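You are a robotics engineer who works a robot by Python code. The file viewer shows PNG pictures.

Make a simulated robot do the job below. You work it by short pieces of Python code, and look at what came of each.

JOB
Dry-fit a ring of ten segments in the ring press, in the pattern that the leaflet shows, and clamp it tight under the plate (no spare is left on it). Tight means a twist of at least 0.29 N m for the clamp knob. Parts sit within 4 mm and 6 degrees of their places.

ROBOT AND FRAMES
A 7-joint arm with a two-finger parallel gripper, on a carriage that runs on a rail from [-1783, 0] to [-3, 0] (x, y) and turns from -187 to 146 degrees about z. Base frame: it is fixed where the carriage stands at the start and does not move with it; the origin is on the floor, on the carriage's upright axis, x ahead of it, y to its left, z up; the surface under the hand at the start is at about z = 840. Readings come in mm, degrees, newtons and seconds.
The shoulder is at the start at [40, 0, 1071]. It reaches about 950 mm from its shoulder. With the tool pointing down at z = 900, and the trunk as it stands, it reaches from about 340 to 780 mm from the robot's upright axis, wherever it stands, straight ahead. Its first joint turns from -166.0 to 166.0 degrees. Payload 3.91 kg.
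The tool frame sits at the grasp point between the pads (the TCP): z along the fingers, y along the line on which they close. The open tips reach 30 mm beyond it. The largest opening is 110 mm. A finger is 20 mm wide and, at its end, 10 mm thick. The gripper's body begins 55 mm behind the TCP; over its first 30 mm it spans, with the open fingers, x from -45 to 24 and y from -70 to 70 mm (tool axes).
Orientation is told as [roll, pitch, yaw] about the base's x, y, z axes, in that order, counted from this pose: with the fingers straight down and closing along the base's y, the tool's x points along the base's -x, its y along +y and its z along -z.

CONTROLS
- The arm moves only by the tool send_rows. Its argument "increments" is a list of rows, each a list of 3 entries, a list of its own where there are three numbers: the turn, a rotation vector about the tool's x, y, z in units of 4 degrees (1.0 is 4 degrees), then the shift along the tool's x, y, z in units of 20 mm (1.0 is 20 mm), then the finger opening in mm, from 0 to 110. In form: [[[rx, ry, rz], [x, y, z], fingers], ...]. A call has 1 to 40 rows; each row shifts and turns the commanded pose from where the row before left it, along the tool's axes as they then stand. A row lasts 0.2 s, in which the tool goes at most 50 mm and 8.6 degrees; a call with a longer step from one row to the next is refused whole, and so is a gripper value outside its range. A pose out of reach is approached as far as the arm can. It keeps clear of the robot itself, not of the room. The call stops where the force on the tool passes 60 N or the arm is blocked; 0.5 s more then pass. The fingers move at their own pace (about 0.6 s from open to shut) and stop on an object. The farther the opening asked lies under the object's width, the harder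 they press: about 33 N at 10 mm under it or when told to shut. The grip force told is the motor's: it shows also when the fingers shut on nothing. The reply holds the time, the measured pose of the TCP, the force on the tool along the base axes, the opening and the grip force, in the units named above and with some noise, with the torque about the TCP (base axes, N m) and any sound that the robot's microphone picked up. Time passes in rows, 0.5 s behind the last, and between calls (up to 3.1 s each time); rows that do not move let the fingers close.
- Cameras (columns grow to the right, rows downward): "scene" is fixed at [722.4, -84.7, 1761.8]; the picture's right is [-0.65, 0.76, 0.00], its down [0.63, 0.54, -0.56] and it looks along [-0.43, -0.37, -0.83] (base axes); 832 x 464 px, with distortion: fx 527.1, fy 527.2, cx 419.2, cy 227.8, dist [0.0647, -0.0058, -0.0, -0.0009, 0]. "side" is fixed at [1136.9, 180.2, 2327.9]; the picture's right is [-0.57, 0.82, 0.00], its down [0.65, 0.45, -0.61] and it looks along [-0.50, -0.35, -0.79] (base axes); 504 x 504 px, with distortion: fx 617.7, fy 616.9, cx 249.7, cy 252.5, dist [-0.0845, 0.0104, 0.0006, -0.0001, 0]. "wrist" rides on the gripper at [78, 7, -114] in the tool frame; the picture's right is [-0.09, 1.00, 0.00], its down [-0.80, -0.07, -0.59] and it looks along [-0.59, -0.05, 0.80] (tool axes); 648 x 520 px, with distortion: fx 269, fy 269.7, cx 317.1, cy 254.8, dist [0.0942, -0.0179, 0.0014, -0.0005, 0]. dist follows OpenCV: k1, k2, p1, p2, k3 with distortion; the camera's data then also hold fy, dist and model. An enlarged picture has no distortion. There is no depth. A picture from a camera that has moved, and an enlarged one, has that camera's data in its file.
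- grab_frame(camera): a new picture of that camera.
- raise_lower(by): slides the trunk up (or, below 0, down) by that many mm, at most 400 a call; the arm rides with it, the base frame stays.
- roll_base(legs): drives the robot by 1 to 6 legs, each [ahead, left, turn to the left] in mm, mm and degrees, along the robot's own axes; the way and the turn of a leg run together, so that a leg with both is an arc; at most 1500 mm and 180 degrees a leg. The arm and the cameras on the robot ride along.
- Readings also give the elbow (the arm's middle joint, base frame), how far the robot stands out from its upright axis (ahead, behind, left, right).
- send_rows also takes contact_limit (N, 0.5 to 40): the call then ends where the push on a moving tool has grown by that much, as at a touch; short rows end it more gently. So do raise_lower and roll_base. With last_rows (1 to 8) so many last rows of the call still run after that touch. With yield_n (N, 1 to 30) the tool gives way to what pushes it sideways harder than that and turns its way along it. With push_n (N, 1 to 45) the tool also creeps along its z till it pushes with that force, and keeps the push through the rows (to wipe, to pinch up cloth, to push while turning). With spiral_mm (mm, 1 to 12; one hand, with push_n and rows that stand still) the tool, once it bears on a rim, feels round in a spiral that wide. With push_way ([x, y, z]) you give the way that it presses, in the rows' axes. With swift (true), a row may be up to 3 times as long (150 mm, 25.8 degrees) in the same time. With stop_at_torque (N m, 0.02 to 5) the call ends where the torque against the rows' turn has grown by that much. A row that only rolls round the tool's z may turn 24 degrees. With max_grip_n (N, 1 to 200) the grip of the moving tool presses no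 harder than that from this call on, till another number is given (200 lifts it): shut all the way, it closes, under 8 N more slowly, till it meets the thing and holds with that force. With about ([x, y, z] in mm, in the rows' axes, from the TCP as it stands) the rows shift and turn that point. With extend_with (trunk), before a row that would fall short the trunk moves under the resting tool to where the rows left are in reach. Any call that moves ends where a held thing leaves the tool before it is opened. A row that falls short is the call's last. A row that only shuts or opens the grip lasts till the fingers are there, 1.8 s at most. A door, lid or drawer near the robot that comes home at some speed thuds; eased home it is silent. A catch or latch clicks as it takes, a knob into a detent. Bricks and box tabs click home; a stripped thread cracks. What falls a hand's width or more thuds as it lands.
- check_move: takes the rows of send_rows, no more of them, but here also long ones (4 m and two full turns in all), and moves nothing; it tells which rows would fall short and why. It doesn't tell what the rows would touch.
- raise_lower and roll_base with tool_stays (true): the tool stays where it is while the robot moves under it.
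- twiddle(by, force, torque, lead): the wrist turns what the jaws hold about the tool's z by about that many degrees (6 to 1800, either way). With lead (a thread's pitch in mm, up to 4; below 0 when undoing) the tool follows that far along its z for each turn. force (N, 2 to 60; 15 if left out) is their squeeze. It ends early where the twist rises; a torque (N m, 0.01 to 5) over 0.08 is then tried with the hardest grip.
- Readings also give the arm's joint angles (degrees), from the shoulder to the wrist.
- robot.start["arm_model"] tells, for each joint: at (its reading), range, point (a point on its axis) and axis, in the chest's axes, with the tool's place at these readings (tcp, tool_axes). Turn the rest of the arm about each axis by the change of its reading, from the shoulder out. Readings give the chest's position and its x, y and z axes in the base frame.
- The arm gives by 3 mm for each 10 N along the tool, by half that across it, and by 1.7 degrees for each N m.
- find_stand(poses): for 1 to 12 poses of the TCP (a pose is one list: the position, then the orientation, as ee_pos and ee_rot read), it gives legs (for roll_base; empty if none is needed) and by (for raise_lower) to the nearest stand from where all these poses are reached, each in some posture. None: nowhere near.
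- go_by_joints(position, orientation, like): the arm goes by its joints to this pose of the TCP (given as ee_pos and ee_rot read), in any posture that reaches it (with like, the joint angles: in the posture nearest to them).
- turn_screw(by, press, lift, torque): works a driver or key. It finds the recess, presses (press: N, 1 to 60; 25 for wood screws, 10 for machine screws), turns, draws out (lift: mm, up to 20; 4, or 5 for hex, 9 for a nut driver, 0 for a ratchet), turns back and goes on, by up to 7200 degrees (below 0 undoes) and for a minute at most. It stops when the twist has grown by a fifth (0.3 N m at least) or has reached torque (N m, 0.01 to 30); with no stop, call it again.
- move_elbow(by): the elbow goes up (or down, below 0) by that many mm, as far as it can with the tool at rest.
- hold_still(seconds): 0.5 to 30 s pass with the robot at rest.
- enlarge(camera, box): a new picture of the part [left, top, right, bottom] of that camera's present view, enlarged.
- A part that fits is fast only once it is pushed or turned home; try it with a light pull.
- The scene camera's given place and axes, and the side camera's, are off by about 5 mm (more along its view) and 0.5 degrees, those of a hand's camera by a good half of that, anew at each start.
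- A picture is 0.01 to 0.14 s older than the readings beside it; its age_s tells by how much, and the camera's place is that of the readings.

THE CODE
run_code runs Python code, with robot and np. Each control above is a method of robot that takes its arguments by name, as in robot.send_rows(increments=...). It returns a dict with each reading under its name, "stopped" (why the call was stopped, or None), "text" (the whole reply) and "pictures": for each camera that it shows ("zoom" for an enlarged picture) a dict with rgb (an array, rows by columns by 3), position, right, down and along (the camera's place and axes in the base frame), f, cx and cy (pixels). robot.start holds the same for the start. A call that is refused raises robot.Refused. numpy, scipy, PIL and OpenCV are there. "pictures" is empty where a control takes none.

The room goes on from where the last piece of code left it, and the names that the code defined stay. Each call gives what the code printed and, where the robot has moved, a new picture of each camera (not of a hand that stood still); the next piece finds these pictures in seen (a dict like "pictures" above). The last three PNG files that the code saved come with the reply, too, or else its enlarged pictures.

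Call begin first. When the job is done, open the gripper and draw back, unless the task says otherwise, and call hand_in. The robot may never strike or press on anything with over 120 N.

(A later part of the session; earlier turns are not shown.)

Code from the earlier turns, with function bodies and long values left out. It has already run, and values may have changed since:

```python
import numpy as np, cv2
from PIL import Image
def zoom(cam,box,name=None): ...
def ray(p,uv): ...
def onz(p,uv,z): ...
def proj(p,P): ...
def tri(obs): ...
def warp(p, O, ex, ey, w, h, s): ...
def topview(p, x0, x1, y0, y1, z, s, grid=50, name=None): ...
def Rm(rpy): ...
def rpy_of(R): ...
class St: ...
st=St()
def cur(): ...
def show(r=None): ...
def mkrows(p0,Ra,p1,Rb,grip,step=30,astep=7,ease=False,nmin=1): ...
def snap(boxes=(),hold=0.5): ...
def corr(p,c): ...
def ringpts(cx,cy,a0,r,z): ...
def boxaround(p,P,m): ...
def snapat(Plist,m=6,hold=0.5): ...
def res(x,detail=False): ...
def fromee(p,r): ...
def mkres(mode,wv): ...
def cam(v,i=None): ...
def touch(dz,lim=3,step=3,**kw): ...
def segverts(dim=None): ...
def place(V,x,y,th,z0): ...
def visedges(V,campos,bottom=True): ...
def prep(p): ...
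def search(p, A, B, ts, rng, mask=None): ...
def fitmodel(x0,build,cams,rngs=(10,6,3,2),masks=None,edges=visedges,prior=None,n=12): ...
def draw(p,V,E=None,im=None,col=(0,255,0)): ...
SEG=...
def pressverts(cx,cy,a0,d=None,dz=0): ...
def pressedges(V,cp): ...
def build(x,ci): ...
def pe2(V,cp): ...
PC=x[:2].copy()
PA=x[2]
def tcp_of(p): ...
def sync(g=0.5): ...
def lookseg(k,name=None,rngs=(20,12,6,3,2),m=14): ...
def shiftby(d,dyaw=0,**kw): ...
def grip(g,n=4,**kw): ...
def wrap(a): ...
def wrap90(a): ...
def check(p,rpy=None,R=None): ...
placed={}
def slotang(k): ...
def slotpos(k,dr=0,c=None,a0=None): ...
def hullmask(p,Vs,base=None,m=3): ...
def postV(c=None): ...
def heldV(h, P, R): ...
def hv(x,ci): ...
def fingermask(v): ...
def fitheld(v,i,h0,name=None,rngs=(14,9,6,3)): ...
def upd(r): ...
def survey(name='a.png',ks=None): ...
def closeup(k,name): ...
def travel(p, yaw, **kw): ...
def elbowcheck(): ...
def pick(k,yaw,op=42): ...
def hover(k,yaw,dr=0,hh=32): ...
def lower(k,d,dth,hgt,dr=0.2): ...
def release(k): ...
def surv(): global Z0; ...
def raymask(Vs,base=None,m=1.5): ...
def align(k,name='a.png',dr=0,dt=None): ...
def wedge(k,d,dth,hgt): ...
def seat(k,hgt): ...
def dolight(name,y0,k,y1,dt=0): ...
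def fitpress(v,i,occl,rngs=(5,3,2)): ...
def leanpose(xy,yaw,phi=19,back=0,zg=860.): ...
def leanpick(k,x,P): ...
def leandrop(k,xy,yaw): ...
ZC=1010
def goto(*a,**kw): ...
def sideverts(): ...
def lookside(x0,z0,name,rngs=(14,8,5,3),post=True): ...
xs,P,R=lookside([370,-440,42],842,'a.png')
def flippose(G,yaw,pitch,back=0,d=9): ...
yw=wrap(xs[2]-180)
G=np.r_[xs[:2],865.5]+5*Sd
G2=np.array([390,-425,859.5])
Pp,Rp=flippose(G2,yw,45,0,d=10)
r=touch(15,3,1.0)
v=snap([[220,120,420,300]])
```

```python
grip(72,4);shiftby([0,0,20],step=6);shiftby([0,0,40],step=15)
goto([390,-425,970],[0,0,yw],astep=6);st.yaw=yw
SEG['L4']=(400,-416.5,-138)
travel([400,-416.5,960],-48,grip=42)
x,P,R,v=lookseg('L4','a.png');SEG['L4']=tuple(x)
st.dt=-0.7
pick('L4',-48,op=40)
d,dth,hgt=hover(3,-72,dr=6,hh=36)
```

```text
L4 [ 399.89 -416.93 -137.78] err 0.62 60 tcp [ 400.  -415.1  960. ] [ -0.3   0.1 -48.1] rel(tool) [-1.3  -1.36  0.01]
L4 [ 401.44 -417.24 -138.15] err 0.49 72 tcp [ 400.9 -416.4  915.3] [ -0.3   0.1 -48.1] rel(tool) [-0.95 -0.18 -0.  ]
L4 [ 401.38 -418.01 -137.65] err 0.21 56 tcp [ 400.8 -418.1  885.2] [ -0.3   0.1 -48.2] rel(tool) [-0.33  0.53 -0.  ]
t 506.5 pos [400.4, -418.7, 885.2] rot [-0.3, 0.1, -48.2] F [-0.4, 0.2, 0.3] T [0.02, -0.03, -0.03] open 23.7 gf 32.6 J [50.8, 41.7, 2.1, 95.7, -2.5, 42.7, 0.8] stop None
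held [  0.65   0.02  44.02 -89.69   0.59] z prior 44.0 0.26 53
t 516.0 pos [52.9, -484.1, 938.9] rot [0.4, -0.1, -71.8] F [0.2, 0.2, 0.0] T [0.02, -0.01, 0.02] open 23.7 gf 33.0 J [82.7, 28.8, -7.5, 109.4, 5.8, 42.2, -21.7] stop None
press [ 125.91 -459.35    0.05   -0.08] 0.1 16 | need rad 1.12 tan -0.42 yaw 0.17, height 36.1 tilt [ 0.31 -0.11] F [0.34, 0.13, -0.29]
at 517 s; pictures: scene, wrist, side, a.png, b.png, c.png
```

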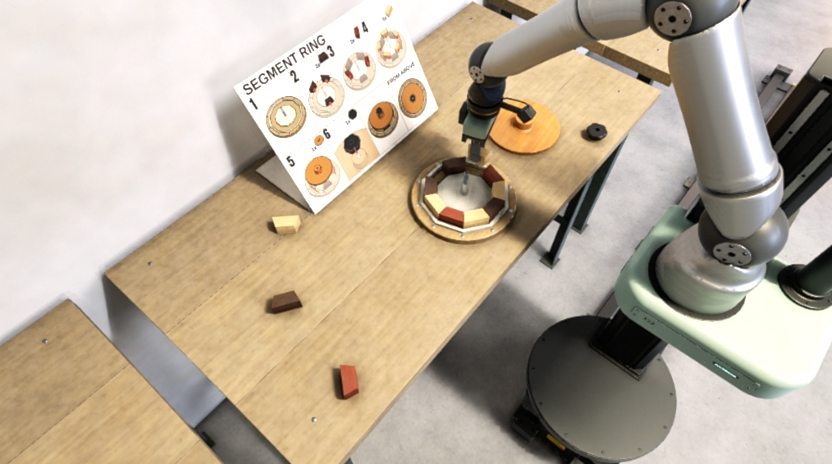

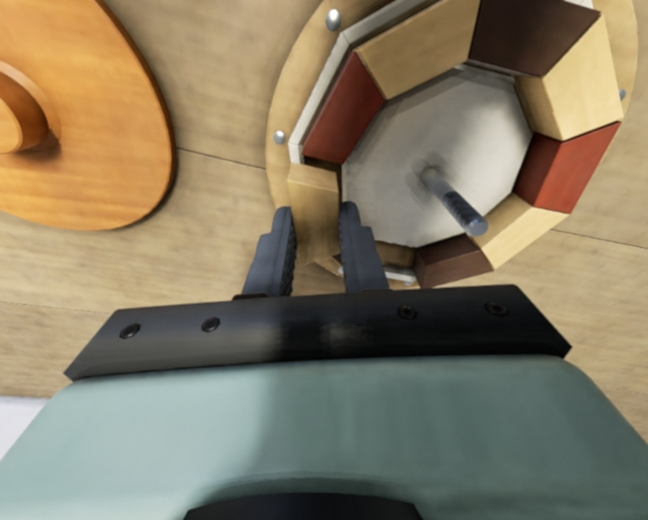

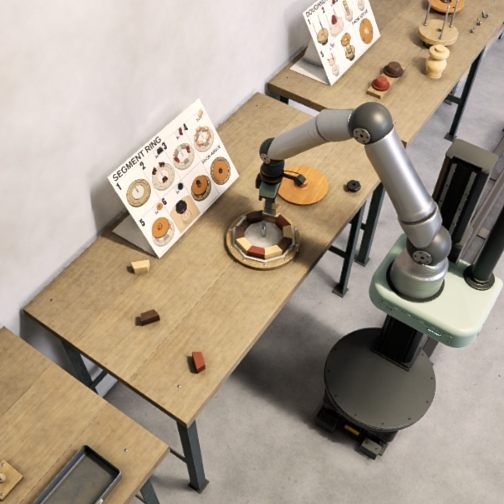

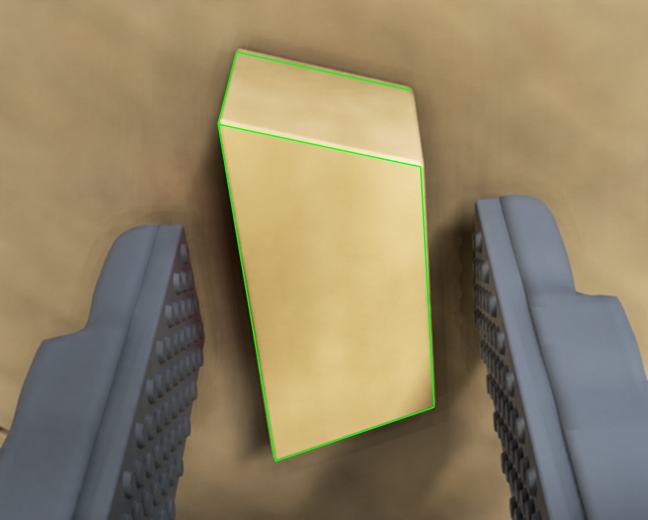

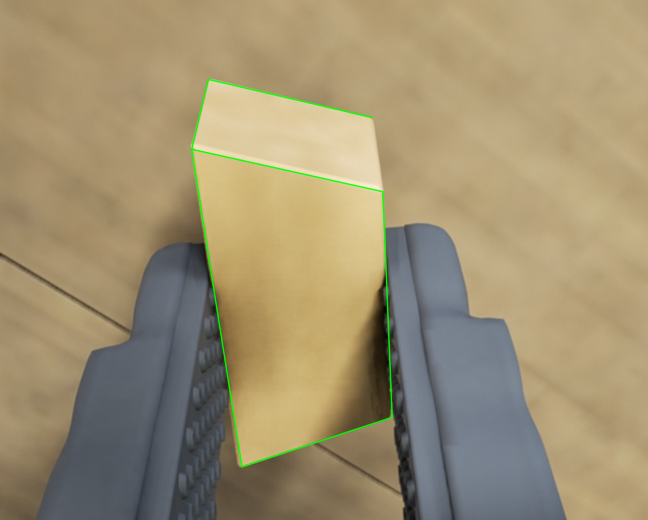

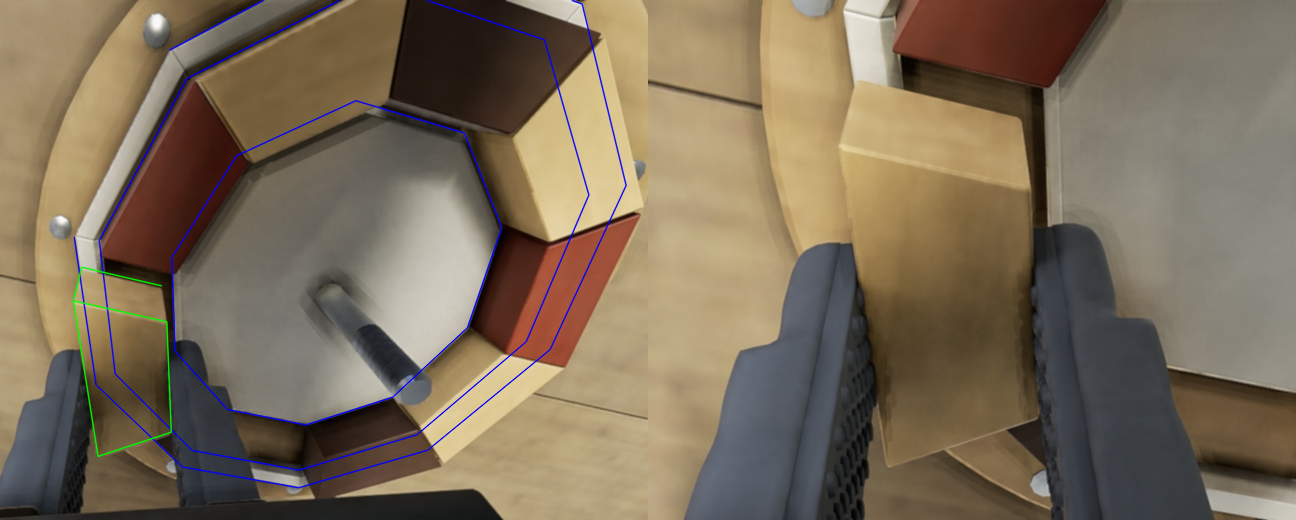

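```python
def fitpress(v,i,occl,rngs=(5,3,2)):
    p=cam(v,i)
    m1=raymask(list(occl)+[postV()],fingermask(v),2.5)
    m2=raymask([place(segverts(),*slotpos(k),slotang(k),861) for k in placed],None,1.2)
    def mk(p,q,X):
        d=p['position']-X
        return m1(p,q,X) or m2(p,q,X+d/np.linalg.norm(d)*14)
    best=None
    for rg,w in [((5,3,2),.5),((8,5,3,2),.25),((3,2),.25)]:
        x,e,n=fitmodel([PC[0],PC[1],PA,0],lambda x,ci:pressverts(x[0],x[1],x[2],dz=x[3]),[p],rg,[mk],edges=pe2,n=12,prior=lambda x:np.r_[x[3]/w,(x[2]-PA)/.15])
        if abs(x[3])<1.5 and np.linalg.norm(x[:2]-PC)<2 and (best is None or n>best[2]): best=(x,e,n)
    if best is None: print('press fit failed',x);best=(np.r_[PC,PA,0],9,0)
    return best
d,dth,hgt=align(3,None,6)
w=wedge(3,d,dth,hgt)
if w is not None and np.linalg.norm(w[0])<1.3:
    ok=seat(3,w[2]);print(ok)
    if ok: release(3);o=surv()
```

```text
press [ 126.3  -459.37    0.04   -0.12] 0.65 79 | need rad 0.74 tan -0.31 yaw 0.15, height 36.2 tilt [ 0.3  -0.12] F [-0.1, -0.79, -0.26]
press [ 127.01 -458.62    0.05   -0.36] 0.34 74 | need rad -4.63 tan -0.59 yaw 0.15, height 14.5 tilt [ 0.31 -0.1 ] F [-0.26, 0.36, -0.11]
press [ 126.69 -459.18   -0.53    0.41] 0.66 48 | need rad 0.07 tan 0.26 yaw -0.40, height 11.9 tilt [ 0.34 -0.06] F [0.15, -0.12, -0.35]
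press fit failed [ 127.85757761 -460.05100071    0.05942033   -0.130876  ]
press [ 126.6  -458.45    0.05    0.  ] 9 0 | need rad 0.11 tan -1.18 yaw 0.15, height 12.7 tilt [ 0.38 -0.13] F [0.0, 0.21, -0.19]
STOPPED stopped in row 15: the force on the tool changed by as much as was asked; the commanded po
t 527.5 pos [57.7, -482.5, 903.5] rot [0.5, -0.2, -71.5] F [1.5, -0.2, 0.2] T [0.03, -0.08, -0.01] open 23.6 gf 33.2 J [82.8, 32.4, -6.8, 110.4, 6.9, 37.6, -22.4] stop stopped in row 15: the force on the tool changed by as much as was asked; the commanded pose now lies on the row's line, as far along as the tool got
press [ 127.04 -459.09   -0.01    1.05] 0.3 45 | need rad -0.33 tan -0.75 yaw -0.15, height 0.1 tilt [ 0.5  -0.21] F [0.48, -0.15, 0.05]
True
press [ 126.05 -458.59    0.04    0.01] 0.28 158
slot 0 D3 rad 0.57 tan 0.89 yaw 0.19 0.24 48
slot 4 D2 rad 0.46 tan -1.22 yaw 0.88 0.75 46
slot 6 D1 rad 0.61 tan 0.55 yaw 0.47 0.45 48
slot 8 R3 rad -0.44 tan 0.94 yaw -0.03 0.28 36
slot 2 R2 rad 0.33 tan -0.59 yaw 0.00 0.41 42
slot 7 L2 rad -0.43 tan -0.10 yaw 0.16 0.35 40
slot 1 L3 rad -0.05 tan 0.13 yaw -0.06 0.55 48
slot 9 L1 rad 0.06 tan 0.34 yaw 0.02 0.32 48
slot 3 L4 rad 0.63 tan -0.63 yaw 0.23 0.22 42
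at 534 s; pictures: scene, wrist, side, c.png, a.png
```

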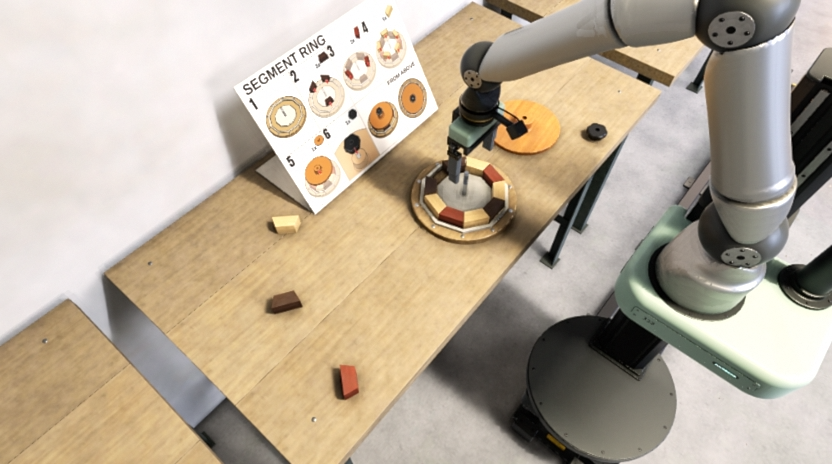

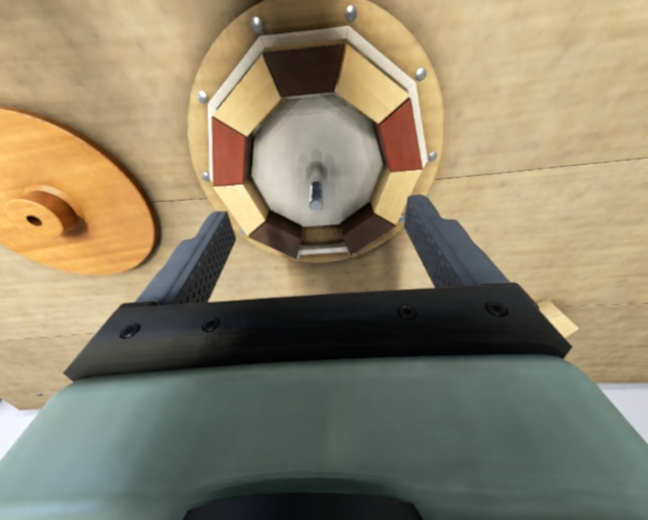

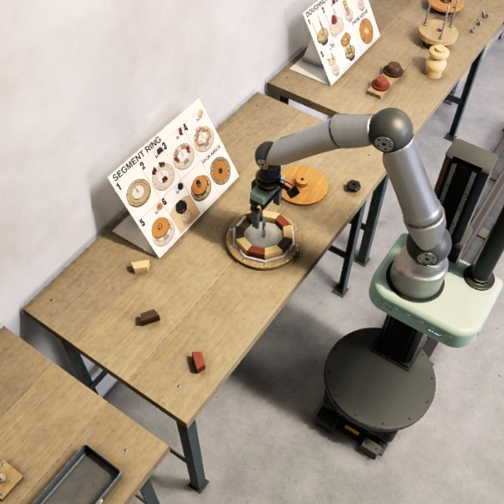

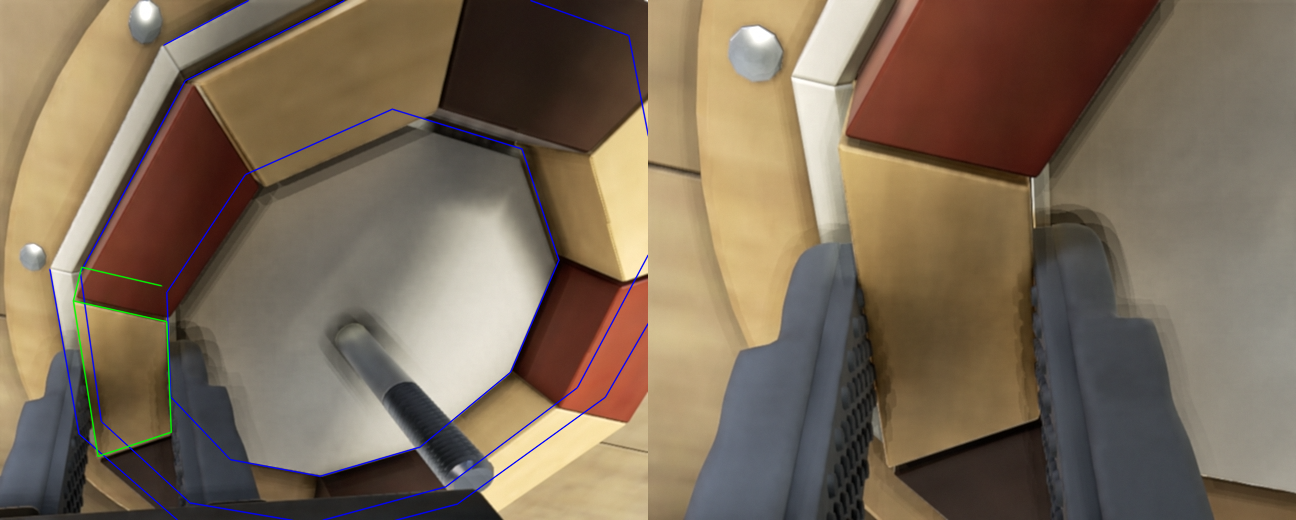

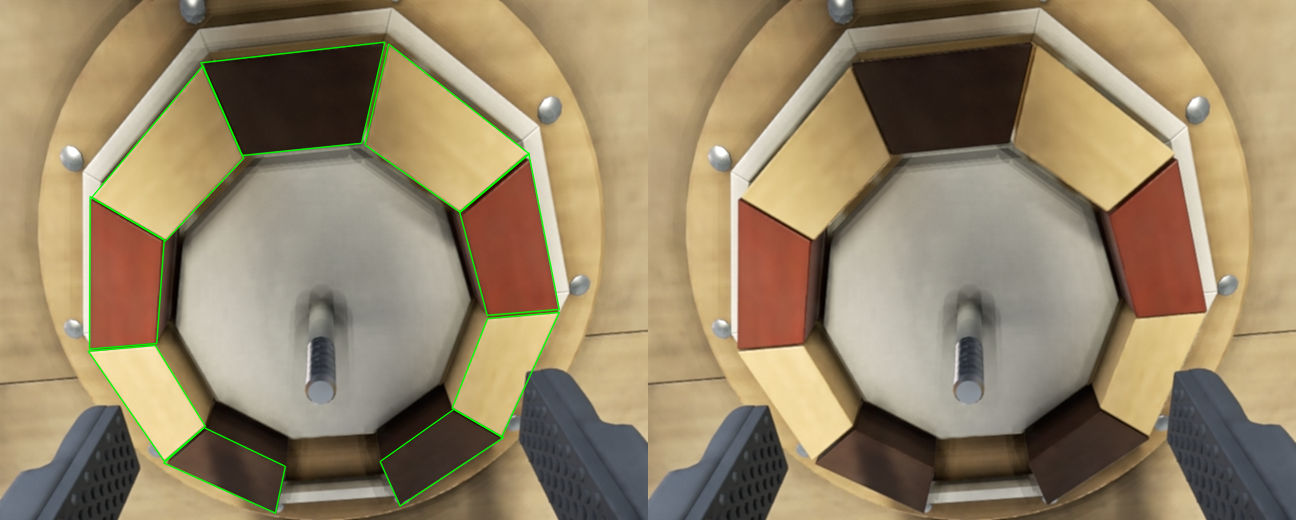

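```python
def fitpress(v,i,occl,rngs=(5,3,2)):
    p=cam(v,i)
    Vs=list(occl)+[postV()]+[place(segverts(),*slotpos(k),slotang(k),861) for k in placed]
    mk=raymask(Vs,fingermask(v),2.0)
    best=None
    for rg,w in [((5,3,2),.5),((8,5,3,2),.25),((3,2),.25)]:
        try: x,e,n=fitmodel([PC[0],PC[1],PA,0],lambda x,ci:pressverts(x[0],x[1],x[2],dz=x[3]),[p],rg,[mk],edges=pe2,n=12,prior=lambda x:np.r_[x[3]/w,(x[2]-PA)/.1,(x[:2]-PC)/2])
        except Exception: continue
        if abs(x[3])<1.5 and np.linalg.norm(x[:2]-PC)<2.3 and (best is None or n>best[2]): best=(x,e,n)
    if best is None: print('press fit failed');best=(np.r_[PC,PA,0],9,0)
    return best
x=SEG['L5'];yaw=wrap(x[2]+90);print(x,yaw)
goto([st.cp[0],st.cp[1],ZC])
travel([390,-560,1000],yaw,grip=40);sync()
for b in (75,40,0):
    P,R=leanpose(x,yaw,back=b);print(b,np.round(P),check(P,R=R))
P,R=leanpose(x,yaw,back=90);goto(P+[-5,25,0],R=R,step=20)
P,R=leanpose(x,yaw,back=45);r=goto(P,R=R,step=5,contact_limit=3);show();assert not r['stopped']
x,P,R,v=lookseg('L5','a.png')
# gap between the gripper body and the leaflet at the grip pose
Pt,Rt=leanpose(x,wrap(x[2]+90))
g=np.array(np.meshgrid(np.linspace(-45,24,24),np.linspace(-60,60,41),np.linspace(-150,-55,20))).reshape(3,-1).T@Rt.T+Pt
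nrm=np.array([0,np.cos(np.radians(30)),np.sin(np.radians(30))]);dn=(g-[364,-676.5,844.8])@nrm
print('gap',np.hypot(np.clip(dn,0,None),np.clip(g[:,0]-364,0,None)).min())
zoom('scene',[240,140,360,260],'b.png');
```

```text
(np.float64(426.46022481037863), np.float64(-697.8897987557084), np.float64(-135.41094223140755)) -45.410942231407546
75 [ 404. -675.  952.] every row is in reach
40 [ 412. -684.  919.] every row is in reach
0 [ 421. -693.  881.] every row is in reach
t 542.5 pos [411.5, -683.0, 925.4] rot [-0.1, -19.0, -45.2] F [-0.1, -0.5, 0.1] T [0.03, 0.0, -0.01] open 40.6 gf 0.0 J [64.5, 64.9, 3.9, 43.6, 2.7, 53.2, -19.3] stop None
L5 [ 426.7  -696.76 -134.03] err 0.39 62 tcp [ 411.6 -683.5  925.3] [ -0.1 -19.1 -45.3] rel(tool) [-18.95   1.43   6.55]
gap 5.1346485381743
at 543 s; pictures: scene, wrist, side, a.png, b.png
```

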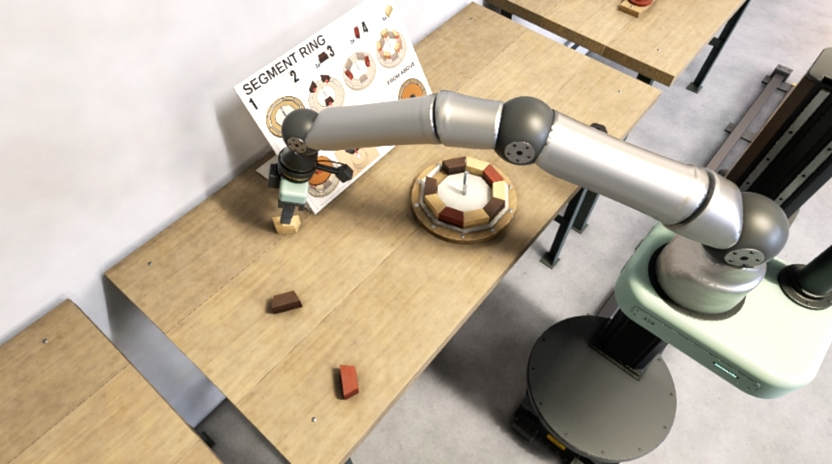

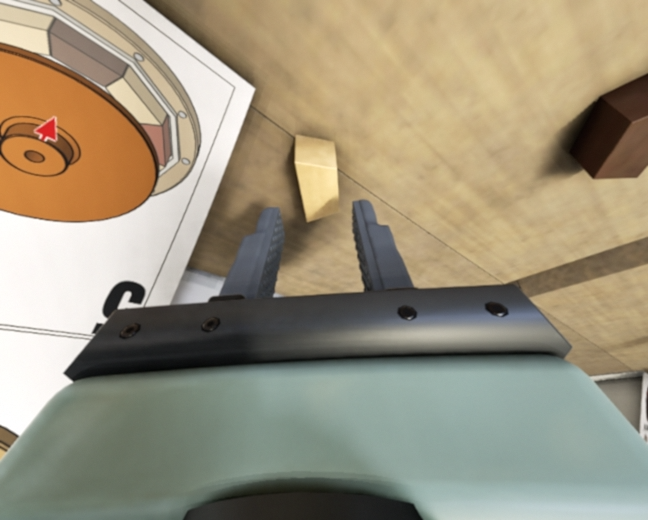

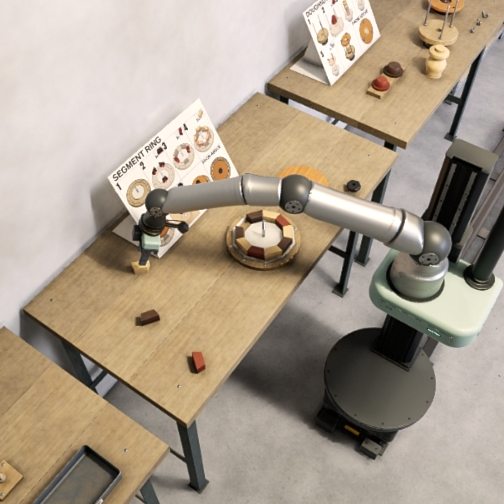

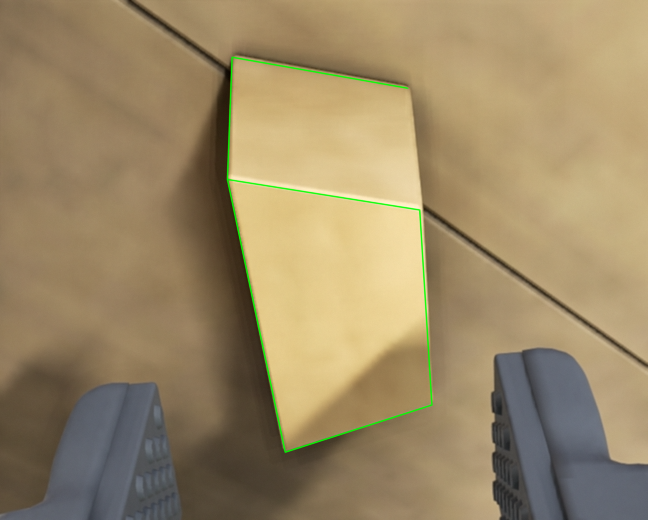

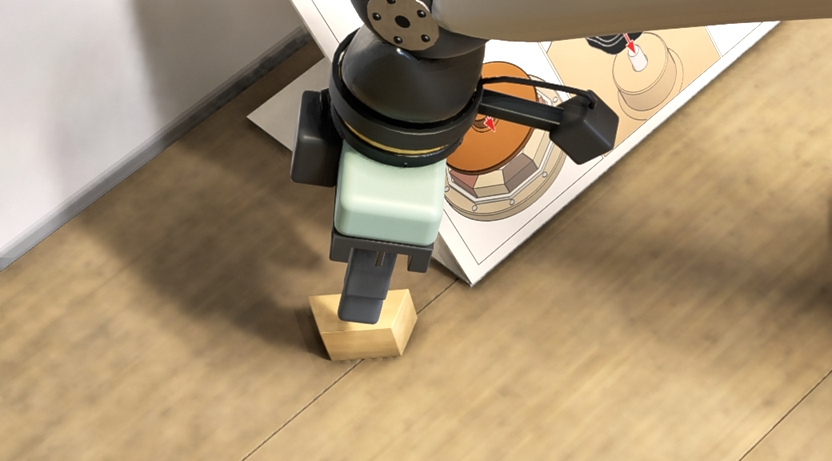

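```python
Rt=leanpose(x,wrap(x[2]+90))[1]
P_adj=P-Rt[:,1]*3-np.array([0,0,2.5])
SEG['L5']=tuple(x);yaw=wrap(x[2]+90)
Pt,Rt=leanpose(x,yaw)
r=goto(st.cp+(Pt-P_adj),R=Rt,step=3,ease=True,contact_limit=2.5);show();assert not r['stopped']
x,P,R,v=lookseg('L5','a.png',rngs=(12,8,4,2))
G=P+R[:,2]*22;print(G);assert np.linalg.norm(G[:2]-x[:2])<6
grip(0,5);r=upd(robot.hold_still(seconds=.5));show();assert 22<r['opening']<26
st.zl=r['ee_pos'][2];st.yaw=yaw
shiftby([3,8,12],step=4);shiftby([10,50,30],step=12);show()
leandrop('L5',(390,-430),-45)
x,P,R,v=lookseg('L5','b.png');SEG['L5']=tuple(x)
```

```text
t 546.8 pos [423.5, -688.6, 884.8] rot [0.1, -19.0, -43.8] F [0.7, -0.9, -0.2] T [0.01, 0.05, 0.0] open 40.6 gf 0.1 J [63.9, 71.4, 4.2, 37.1, 2.6, 53.5, -20.5] stop None
L5 [ 427.29 -698.03 -133.19] err 0.27 54 tcp [ 423.9 -689.6  884.6] [  0.  -19.  -43.8] rel(tool) [-7.82 -3.73  2.69]
[ 429.07417066 -694.55867776  863.76476934]
t 549.2 pos [423.5, -688.5, 884.9] rot [0.1, -19.0, -43.8] F [-0.4, -0.4, -0.1] T [0.0, -0.03, -0.02] open 23.9 gf 33.0 J [63.9, 71.4, 4.2, 37.1, 2.6, 53.5, -20.5] stop None
t 552.4 pos [437.9, -631.0, 924.7] rot [0.1, -19.0, -43.8] F [0.2, -0.3, -0.1] T [0.02, 0.01, 0.0] open 23.9 gf 33.2 J [61.0, 57.5, 3.7, 58.7, 2.7, 45.6, -17.2] stop None
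STOPPED stopped in row 12: the force on the tool changed by as much as was asked; the commanded po
t 558.9 pos [385.3, -425.3, 883.4] rot [-0.1, -19.3, -44.8] F [0.2, 0.6, 0.7] T [0.01, -0.03, -0.02] open 23.9 gf 32.8 J [53.8, 35.5, 2.3, 111.4, 3.8, 14.0, -10.8] stop stopped in row 12: the force on the tool changed by as much as was asked; the commanded pose now lies on the row's line, as far along as the tool got
L5 [ 389.44 -429.83 -135.18] err 0.91 60 tcp [ 376.6 -416.   970.6] [ -0.1 -19.3 -44.8] rel(tool) [-17.77  -0.74   6.21]
at 563 s; pictures: scene, wrist, side, a.png, b.png
```

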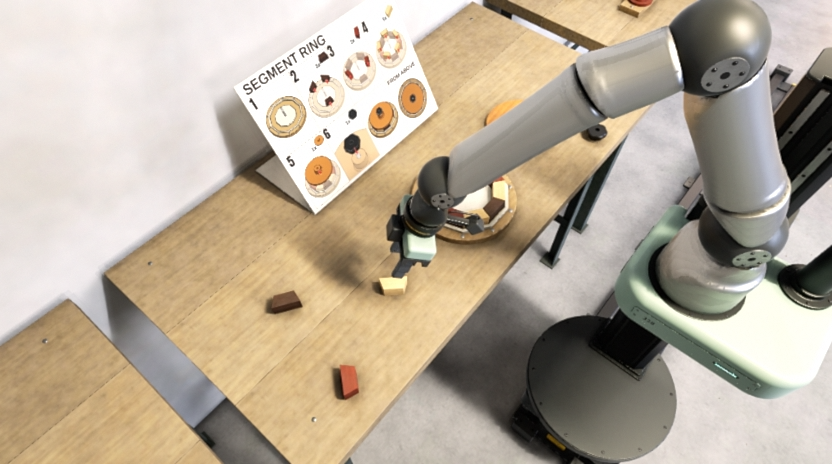

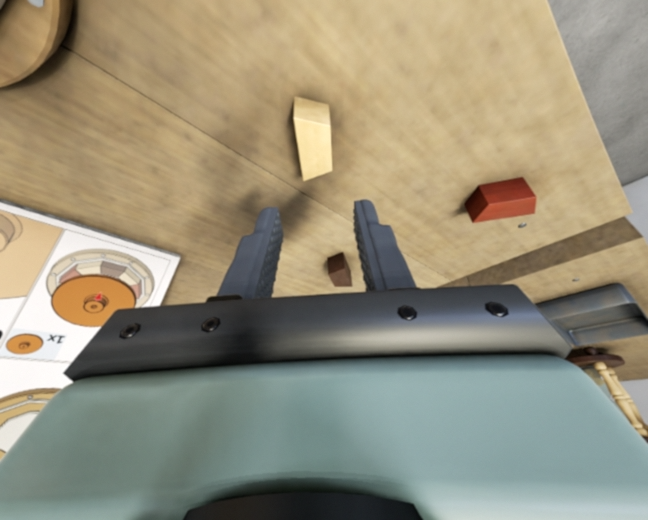

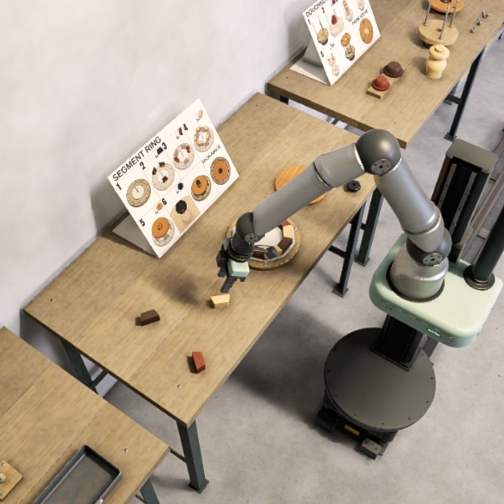

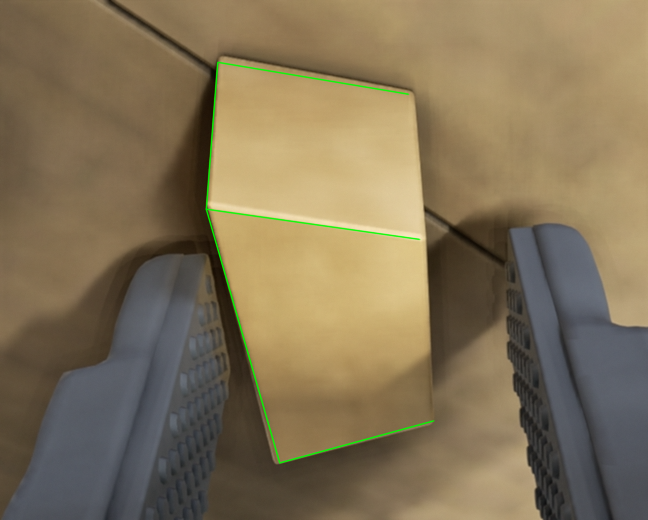

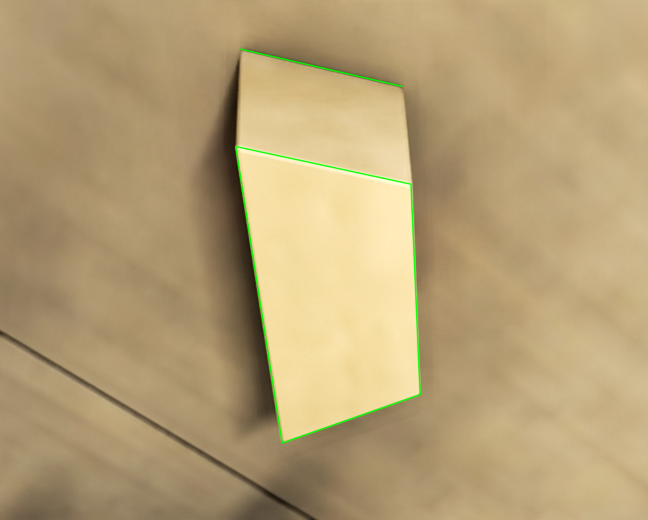

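```python
st.dt=0
pick('L5',-45,op=40)
d,dth,hgt=hover(5,0,dr=6,hh=36)
assert st.r['opening']>22
w=wedge(5,d,dth,hgt)
if w is not None and np.linalg.norm(w[0])<1.3:
    ok=seat(5,w[2]);print(ok)
    if ok: release(5);o=surv()
```

```text
L5 [ 388.77 -429.54 -135.39] err 0.44 72 tcp [ 388.8 -429.3  913.5] [ -0.1  -0.  -44.9] rel(tool) [-0.15 -0.19  0.  ]
L5 [ 389.98 -429.94 -135.25] err 0.49 72 tcp [ 389.5 -430.7  885. ] [ -0.1  -0.1 -45.4] rel(tool) [ 0.21  0.81 -0.  ]
t 572.2 pos [389.7, -430.8, 884.6] rot [-0.1, -0.1, -45.4] F [-0.3, -0.3, 0.6] T [0.01, 0.03, 0.0] open 23.9 gf 32.8 J [50.1, 41.8, -1.4, 95.5, 1.2, 42.7, -6.5] stop None
held [  0.34  -0.11  44.45 -90.     1.18] z prior 43.6 0.17 53
t 581.3 pos [127.6, -536.9, 939.0] rot [0.2, 0.1, -0.1] F [0.3, -0.4, 0.1] T [-0.02, -0.01, 0.01] open 23.9 gf 33.3 J [83.7, 35.6, 3.8, 96.7, -3.0, 47.9, -78.3] stop None
press [ 127.42 -459.57    0.04   -0.01] 0.08 11 | need rad 1.21 tan 1.18 yaw 0.25, height 35.6 tilt [0.08 0.1 ] F [0.35, 0.21, 0.05]
press [ 126.95 -458.74    0.05   -0.  ] 0.03 6 | need rad -4.45 tan 0.28 yaw -0.37, height 13.4 tilt [0.11 0.05] F [-0.27, -0.03, -0.04]
press [ 126.59 -457.64    0.05   -0.01] 0.01 5 | need rad -2.43 tan -0.17 yaw 0.15, height 10.6 tilt [0.2 0. ] F [-0.17, -0.42, -0.36]
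press [ 127.35 -458.86    0.05   -0.76] 0.28 21 | need rad -0.24 tan -0.57 yaw 0.16, height 12.1 tilt [0.13 0.07] F [-0.19, 0.16, -0.17]
STOPPED stopped in row 16: the force on the tool changed by as much as was asked; the commanded po
t 592.9 pos [128.2, -531.0, 903.6] rot [0.2, 0.0, -0.1] F [0.4, -0.7, 0.4] T [-0.03, 0.02, 0.03] open 23.9 gf 32.4 J [83.3, 38.3, 3.5, 98.7, -3.2, 43.2, -78.0] stop stopped in row 16: the force on the tool changed by as much as was asked; the commanded pose now lies on the row's line, as far along as the tool got
press [ 127.98 -458.61    0.07   -0.06] 0.24 29 | need rad 0.32 tan 0.39 yaw 0.18, height 0.5 tilt [0.15 0.06] F [-0.06, -0.12, 0.31]
True
press [ 126.46 -458.9     0.05   -0.46] 0.06 60
slot 0 D3 rad 0.63 tan 0.91 yaw 0.08 0.17 48
slot 4 D2 rad 0.48 tan -1.48 yaw 0.86 0.44 42
slot 6 D1 rad 0.48 tan 0.56 yaw 0.03 0.4 47
slot 8 R3 rad -0.49 tan 1.05 yaw -0.02 0.32 36
slot 2 R2 rad 0.35 tan -0.75 yaw 0.09 0.34 39
slot 7 L2 rad -0.52 tan -0.08 yaw 0.30 0.31 38
slot 1 L3 rad 0.09 tan 0.03 yaw 0.04 0.52 48
slot 9 L1 rad 0.06 tan 0.53 yaw 0.01 0.28 48
slot 3 L4 rad 0.60 tan -0.76 yaw 0.18 0.24 45
slot 5 L5 rad 0.41 tan -0.98 yaw -0.46 0.24 48
at 601 s; pictures: scene, wrist, side, b.png, c.png, a.png
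```

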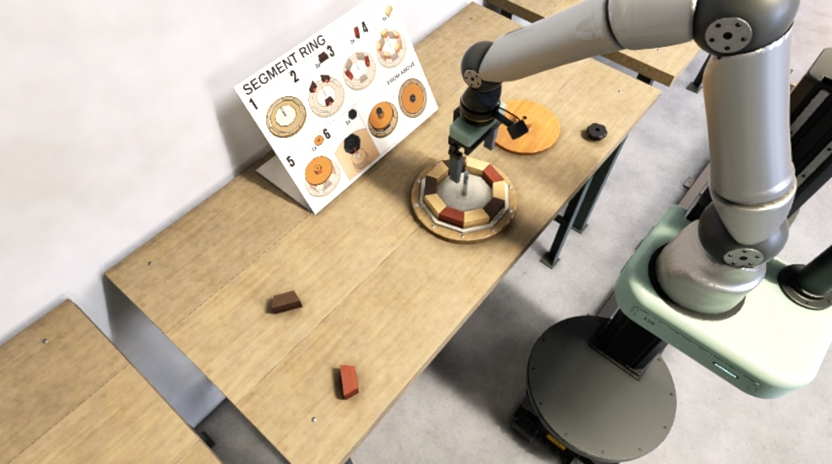

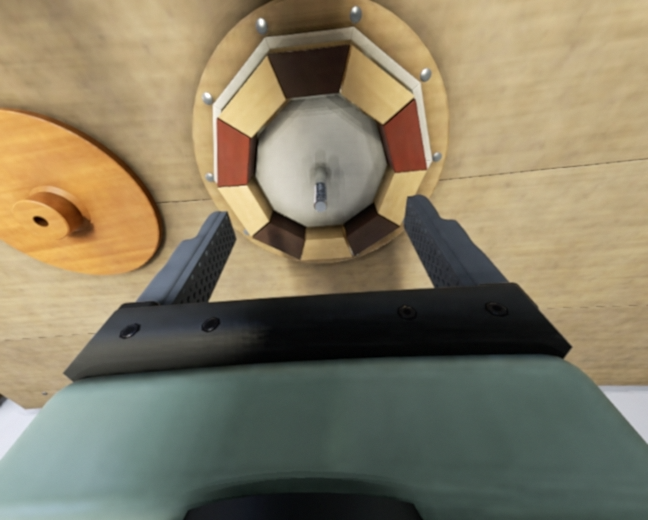

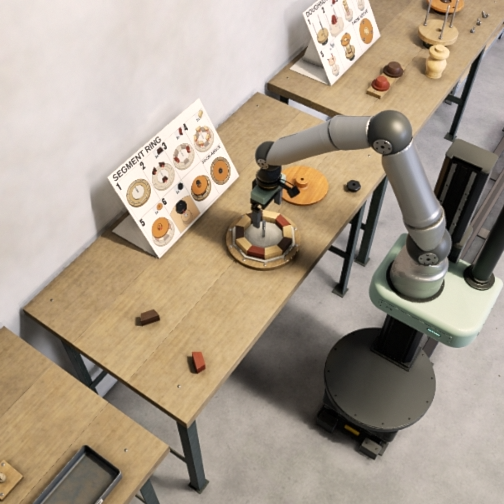

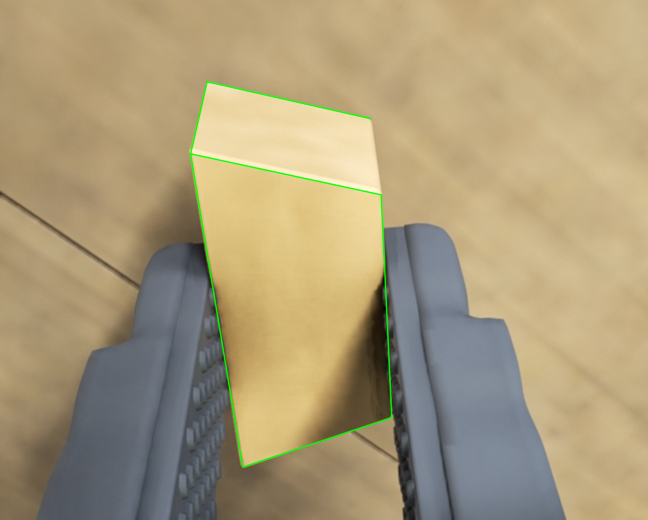

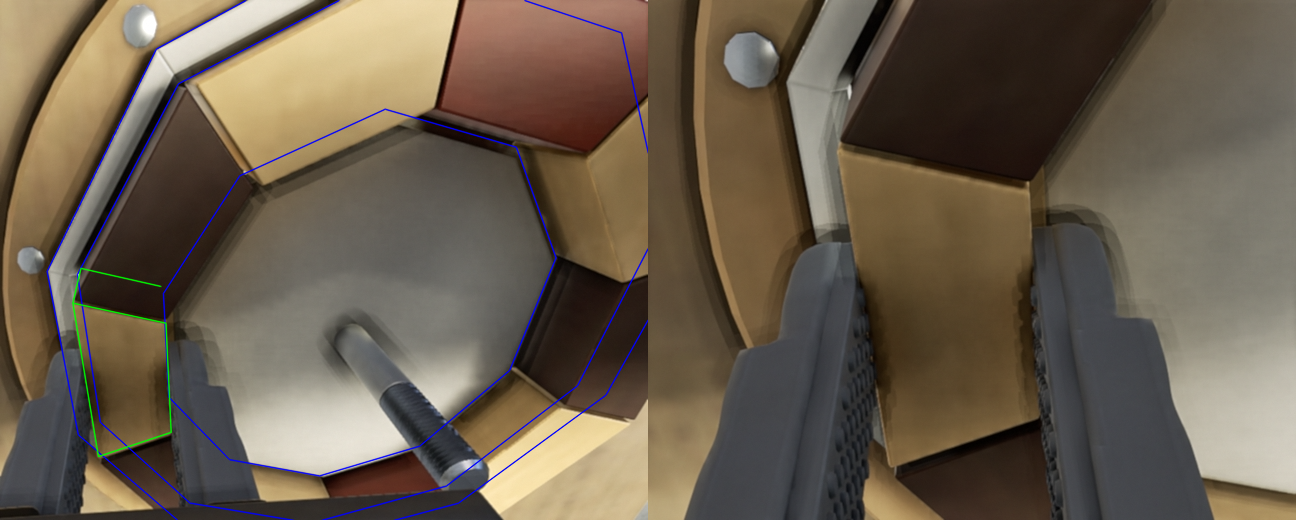

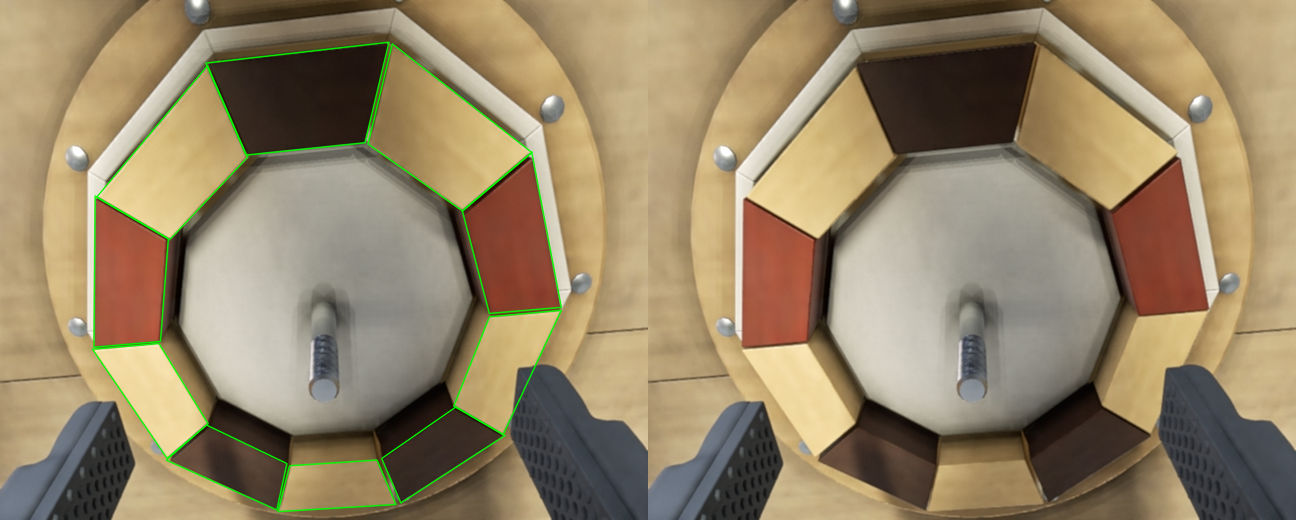

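```python
goto([st.cp[0],st.cp[1],ZC])
pvs=[]
for pos,yaw in [([-128,-470,1000],-90),([-150,-480,990],-20),([-200,-345,960],-160),([-222,-345,950],-90)]:
    travel(pos,yaw,grip=90);elbowcheck()
    v=snap([[170,20,470,270] if pos[0]>-190 else [260,80,380,220]]);pvs.append(v);show()
ims=[v['z'][0]['rgb'] for v in pvs]
Image.fromarray(np.vstack([np.hstack(ims[:2]),np.hstack(ims[2:])])).save('a.png')
zoom('scene',[410,150,520,245],'b.png');
```

```text
t 605.0 pos [-128.6, -471.6, 999.3] rot [-0.1, -0.2, -89.9] F [-0.3, 0.2, -0.3] T [0.03, 0.03, -0.06] open 90.1 gf 0.0 J [93.8, 26.2, -20.5, 103.6, 11.2, 52.0, -29.2] stop None
t 608.0 pos [-151.0, -480.1, 991.3] rot [-0.1, 0.0, -20.1] F [0.6, 0.5, -0.1] T [0.01, 0.03, 0.0] open 90.1 gf 0.0 J [107.4, 28.0, -5.8, 100.3, 3.5, 51.8, -94.6] stop None
{'out of reach, approached as far as the arm can': 'row 1'}
elbow raised [102.8, 21.0, -25.8, 120.8, 13.9, 40.8, 22.5]
t 614.5 pos [-200.5, -345.3, 960.1] rot [0.0, -0.1, -160.1] F [0.3, 0.6, -0.3] T [-0.01, -0.01, 0.01] open 90.1 gf 0.1 J [102.8, 21.1, -25.9, 120.8, 14.0, 40.8, 22.4] stop None
t 617.4 pos [-222.9, -345.6, 950.2] rot [0.1, 0.1, -90.2] F [-1.2, 0.3, 0.5] T [0.02, 0.03, -0.01] open 90.1 gf 0.1 J [119.1, 22.2, -9.7, 118.7, 5.7, 39.7, -42.2] stop None
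at 617 s; pictures: scene, wrist, side, a.png, b.png
```

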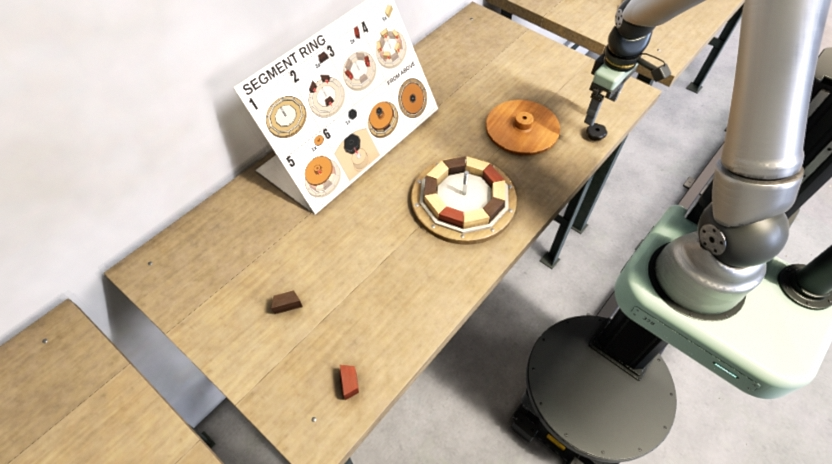

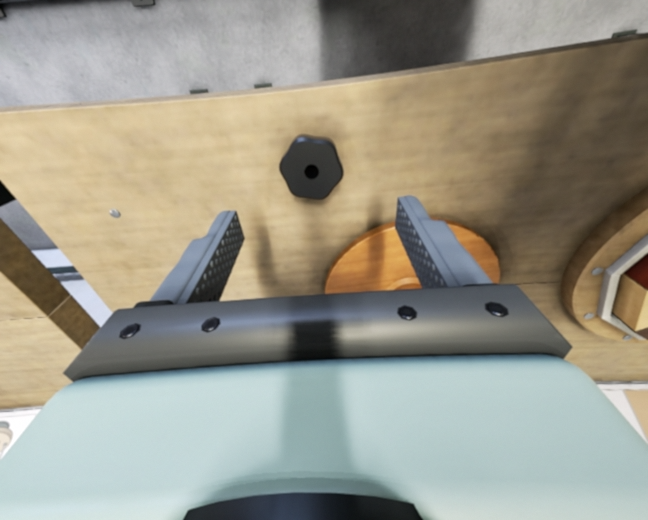

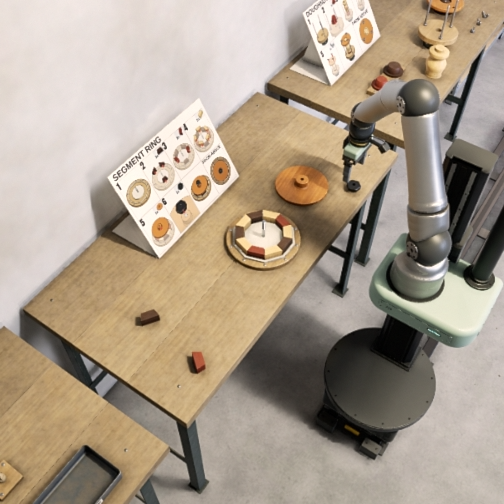

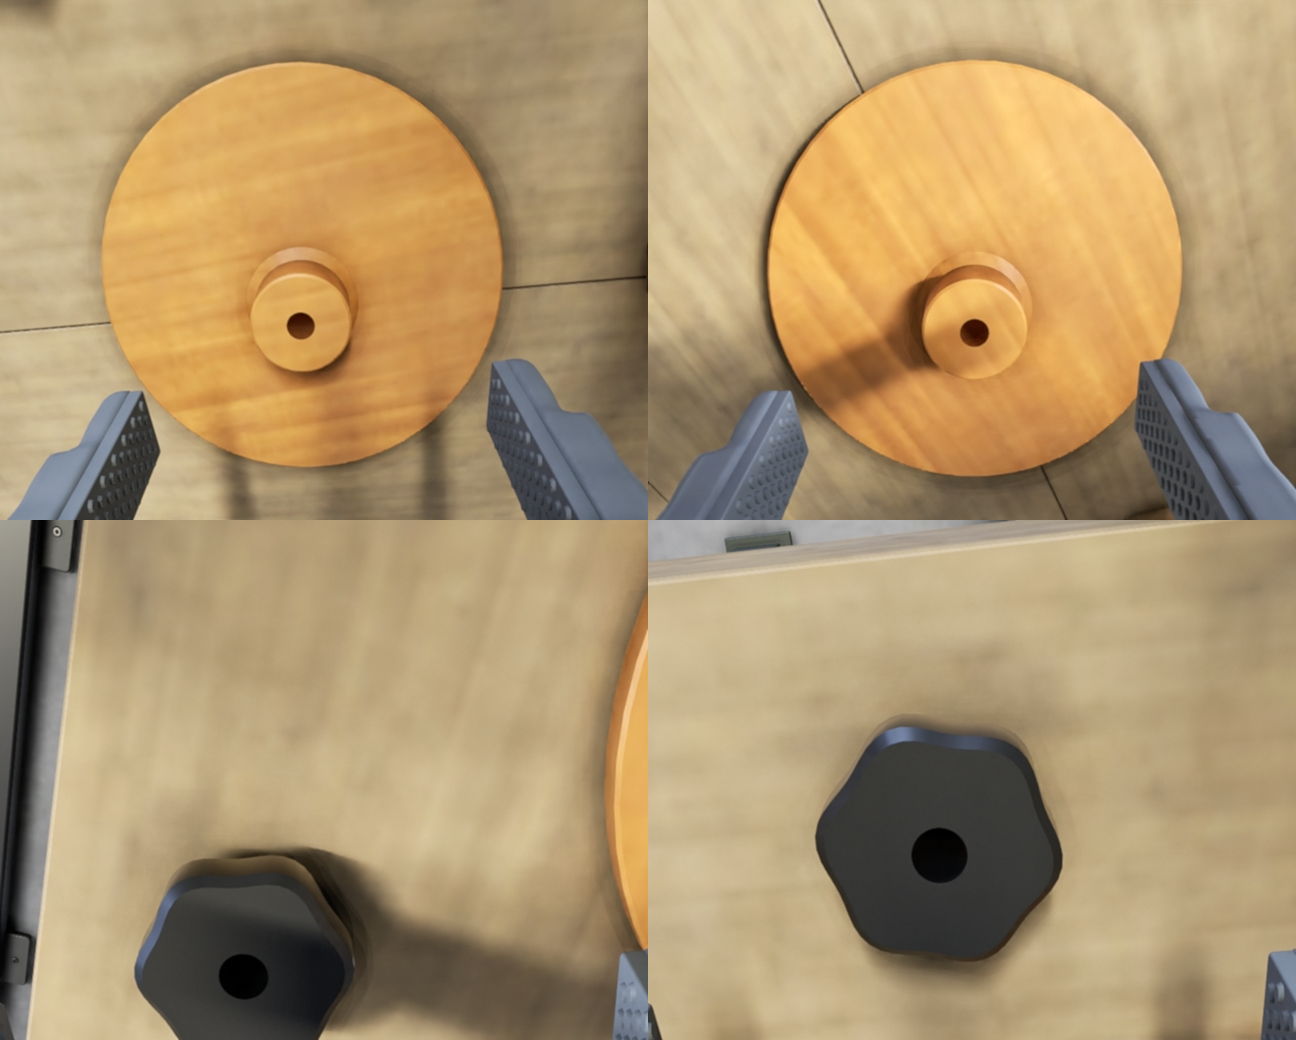

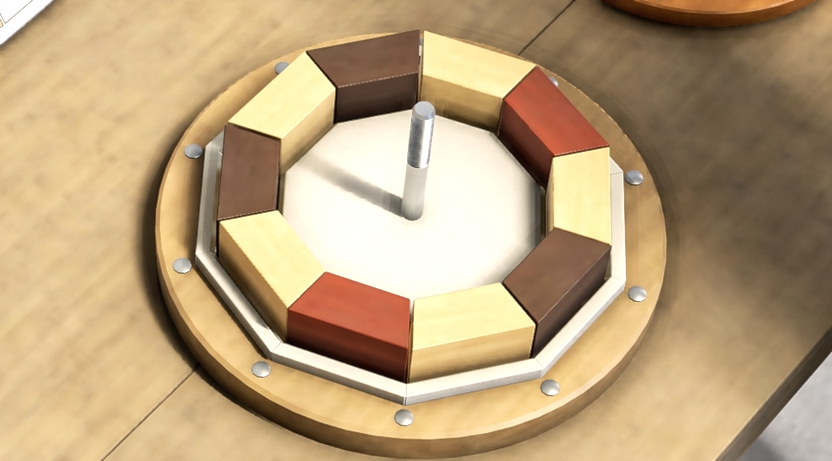

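```python
c=[cam(v,0) for v in pvs]
HP,e=tri([(c[0],(300.5,325.5)),(c[1],(974-648,332.5))]);print('hub',HP,e)
KP,e=tri([(c[2],(243.5,976-520)),(c[3],(939-648,855-520))]);print('knob',KP,e)
def dia(p,a,b,z): return np.linalg.norm(onz(p,a,z)-onz(p,b,z))
print('hole',dia(c[0],(286.5,326),(314.5,325),HP[2]),'hub',dia(c[0],(251,326),(351,320),HP[2]))
print('knob hole',dia(c[3],(911-648,336),(967-648,334),KP[2]),'corners',dia(c[3],(816-648,322),(1062-648,338),KP[2]-2))
def circ(cx,cy,r,z,n=36):
    a=np.linspace(0,2*np.pi,n,endpoint=False);return np.c_[cx+r*np.cos(a),cy+r*np.sin(a),np.full(n,z)]
def ce(V,cp): return [(i,(i+1)%len(V)) for i in range(len(V))]
x,e,n=fitmodel([HP[0],HP[1],86,850],lambda x,ci:circ(*x,n=48),c[:2],(12,6,3),[fingermask(v) for v in pvs[:2]],edges=ce,n=3);print('rim',x,e,n)
topview(c[0],HP[0]-30,HP[0]+30,HP[1]-30,HP[1]+40,HP[2],10,grid=10,name='a.png')
topview(c[3],KP[0]-35,KP[0]+35,KP[1]-35,KP[1]+35,KP[2],10,grid=10,name='b.png')
z1=zoom('scene',[575,115,620,150]);z2=zoom('scene',[495,100,555,145])
Image.fromarray(np.vstack([z1['rgb'],z2['rgb']])).save('c.png')
```

```text
hub [-138.17916621 -483.71512548  880.97694152] [array([-0.3, -0.5]), array([-0.3,  0.5])]
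knob [-225.94030556 -336.80419405  868.73375323] [array([1. , 1.3]), array([ 0.9, -1.7])]
hole 11.466155636443863 hub 40.91258557606111
knob hole 10.658268225641473 corners 47.17057574190417
rim [-138.4199912  -483.62723201   87.11043598  856.57352226] 0.36841771296222237 269
at 617 s; pictures: a.png, b.png, c.png
```

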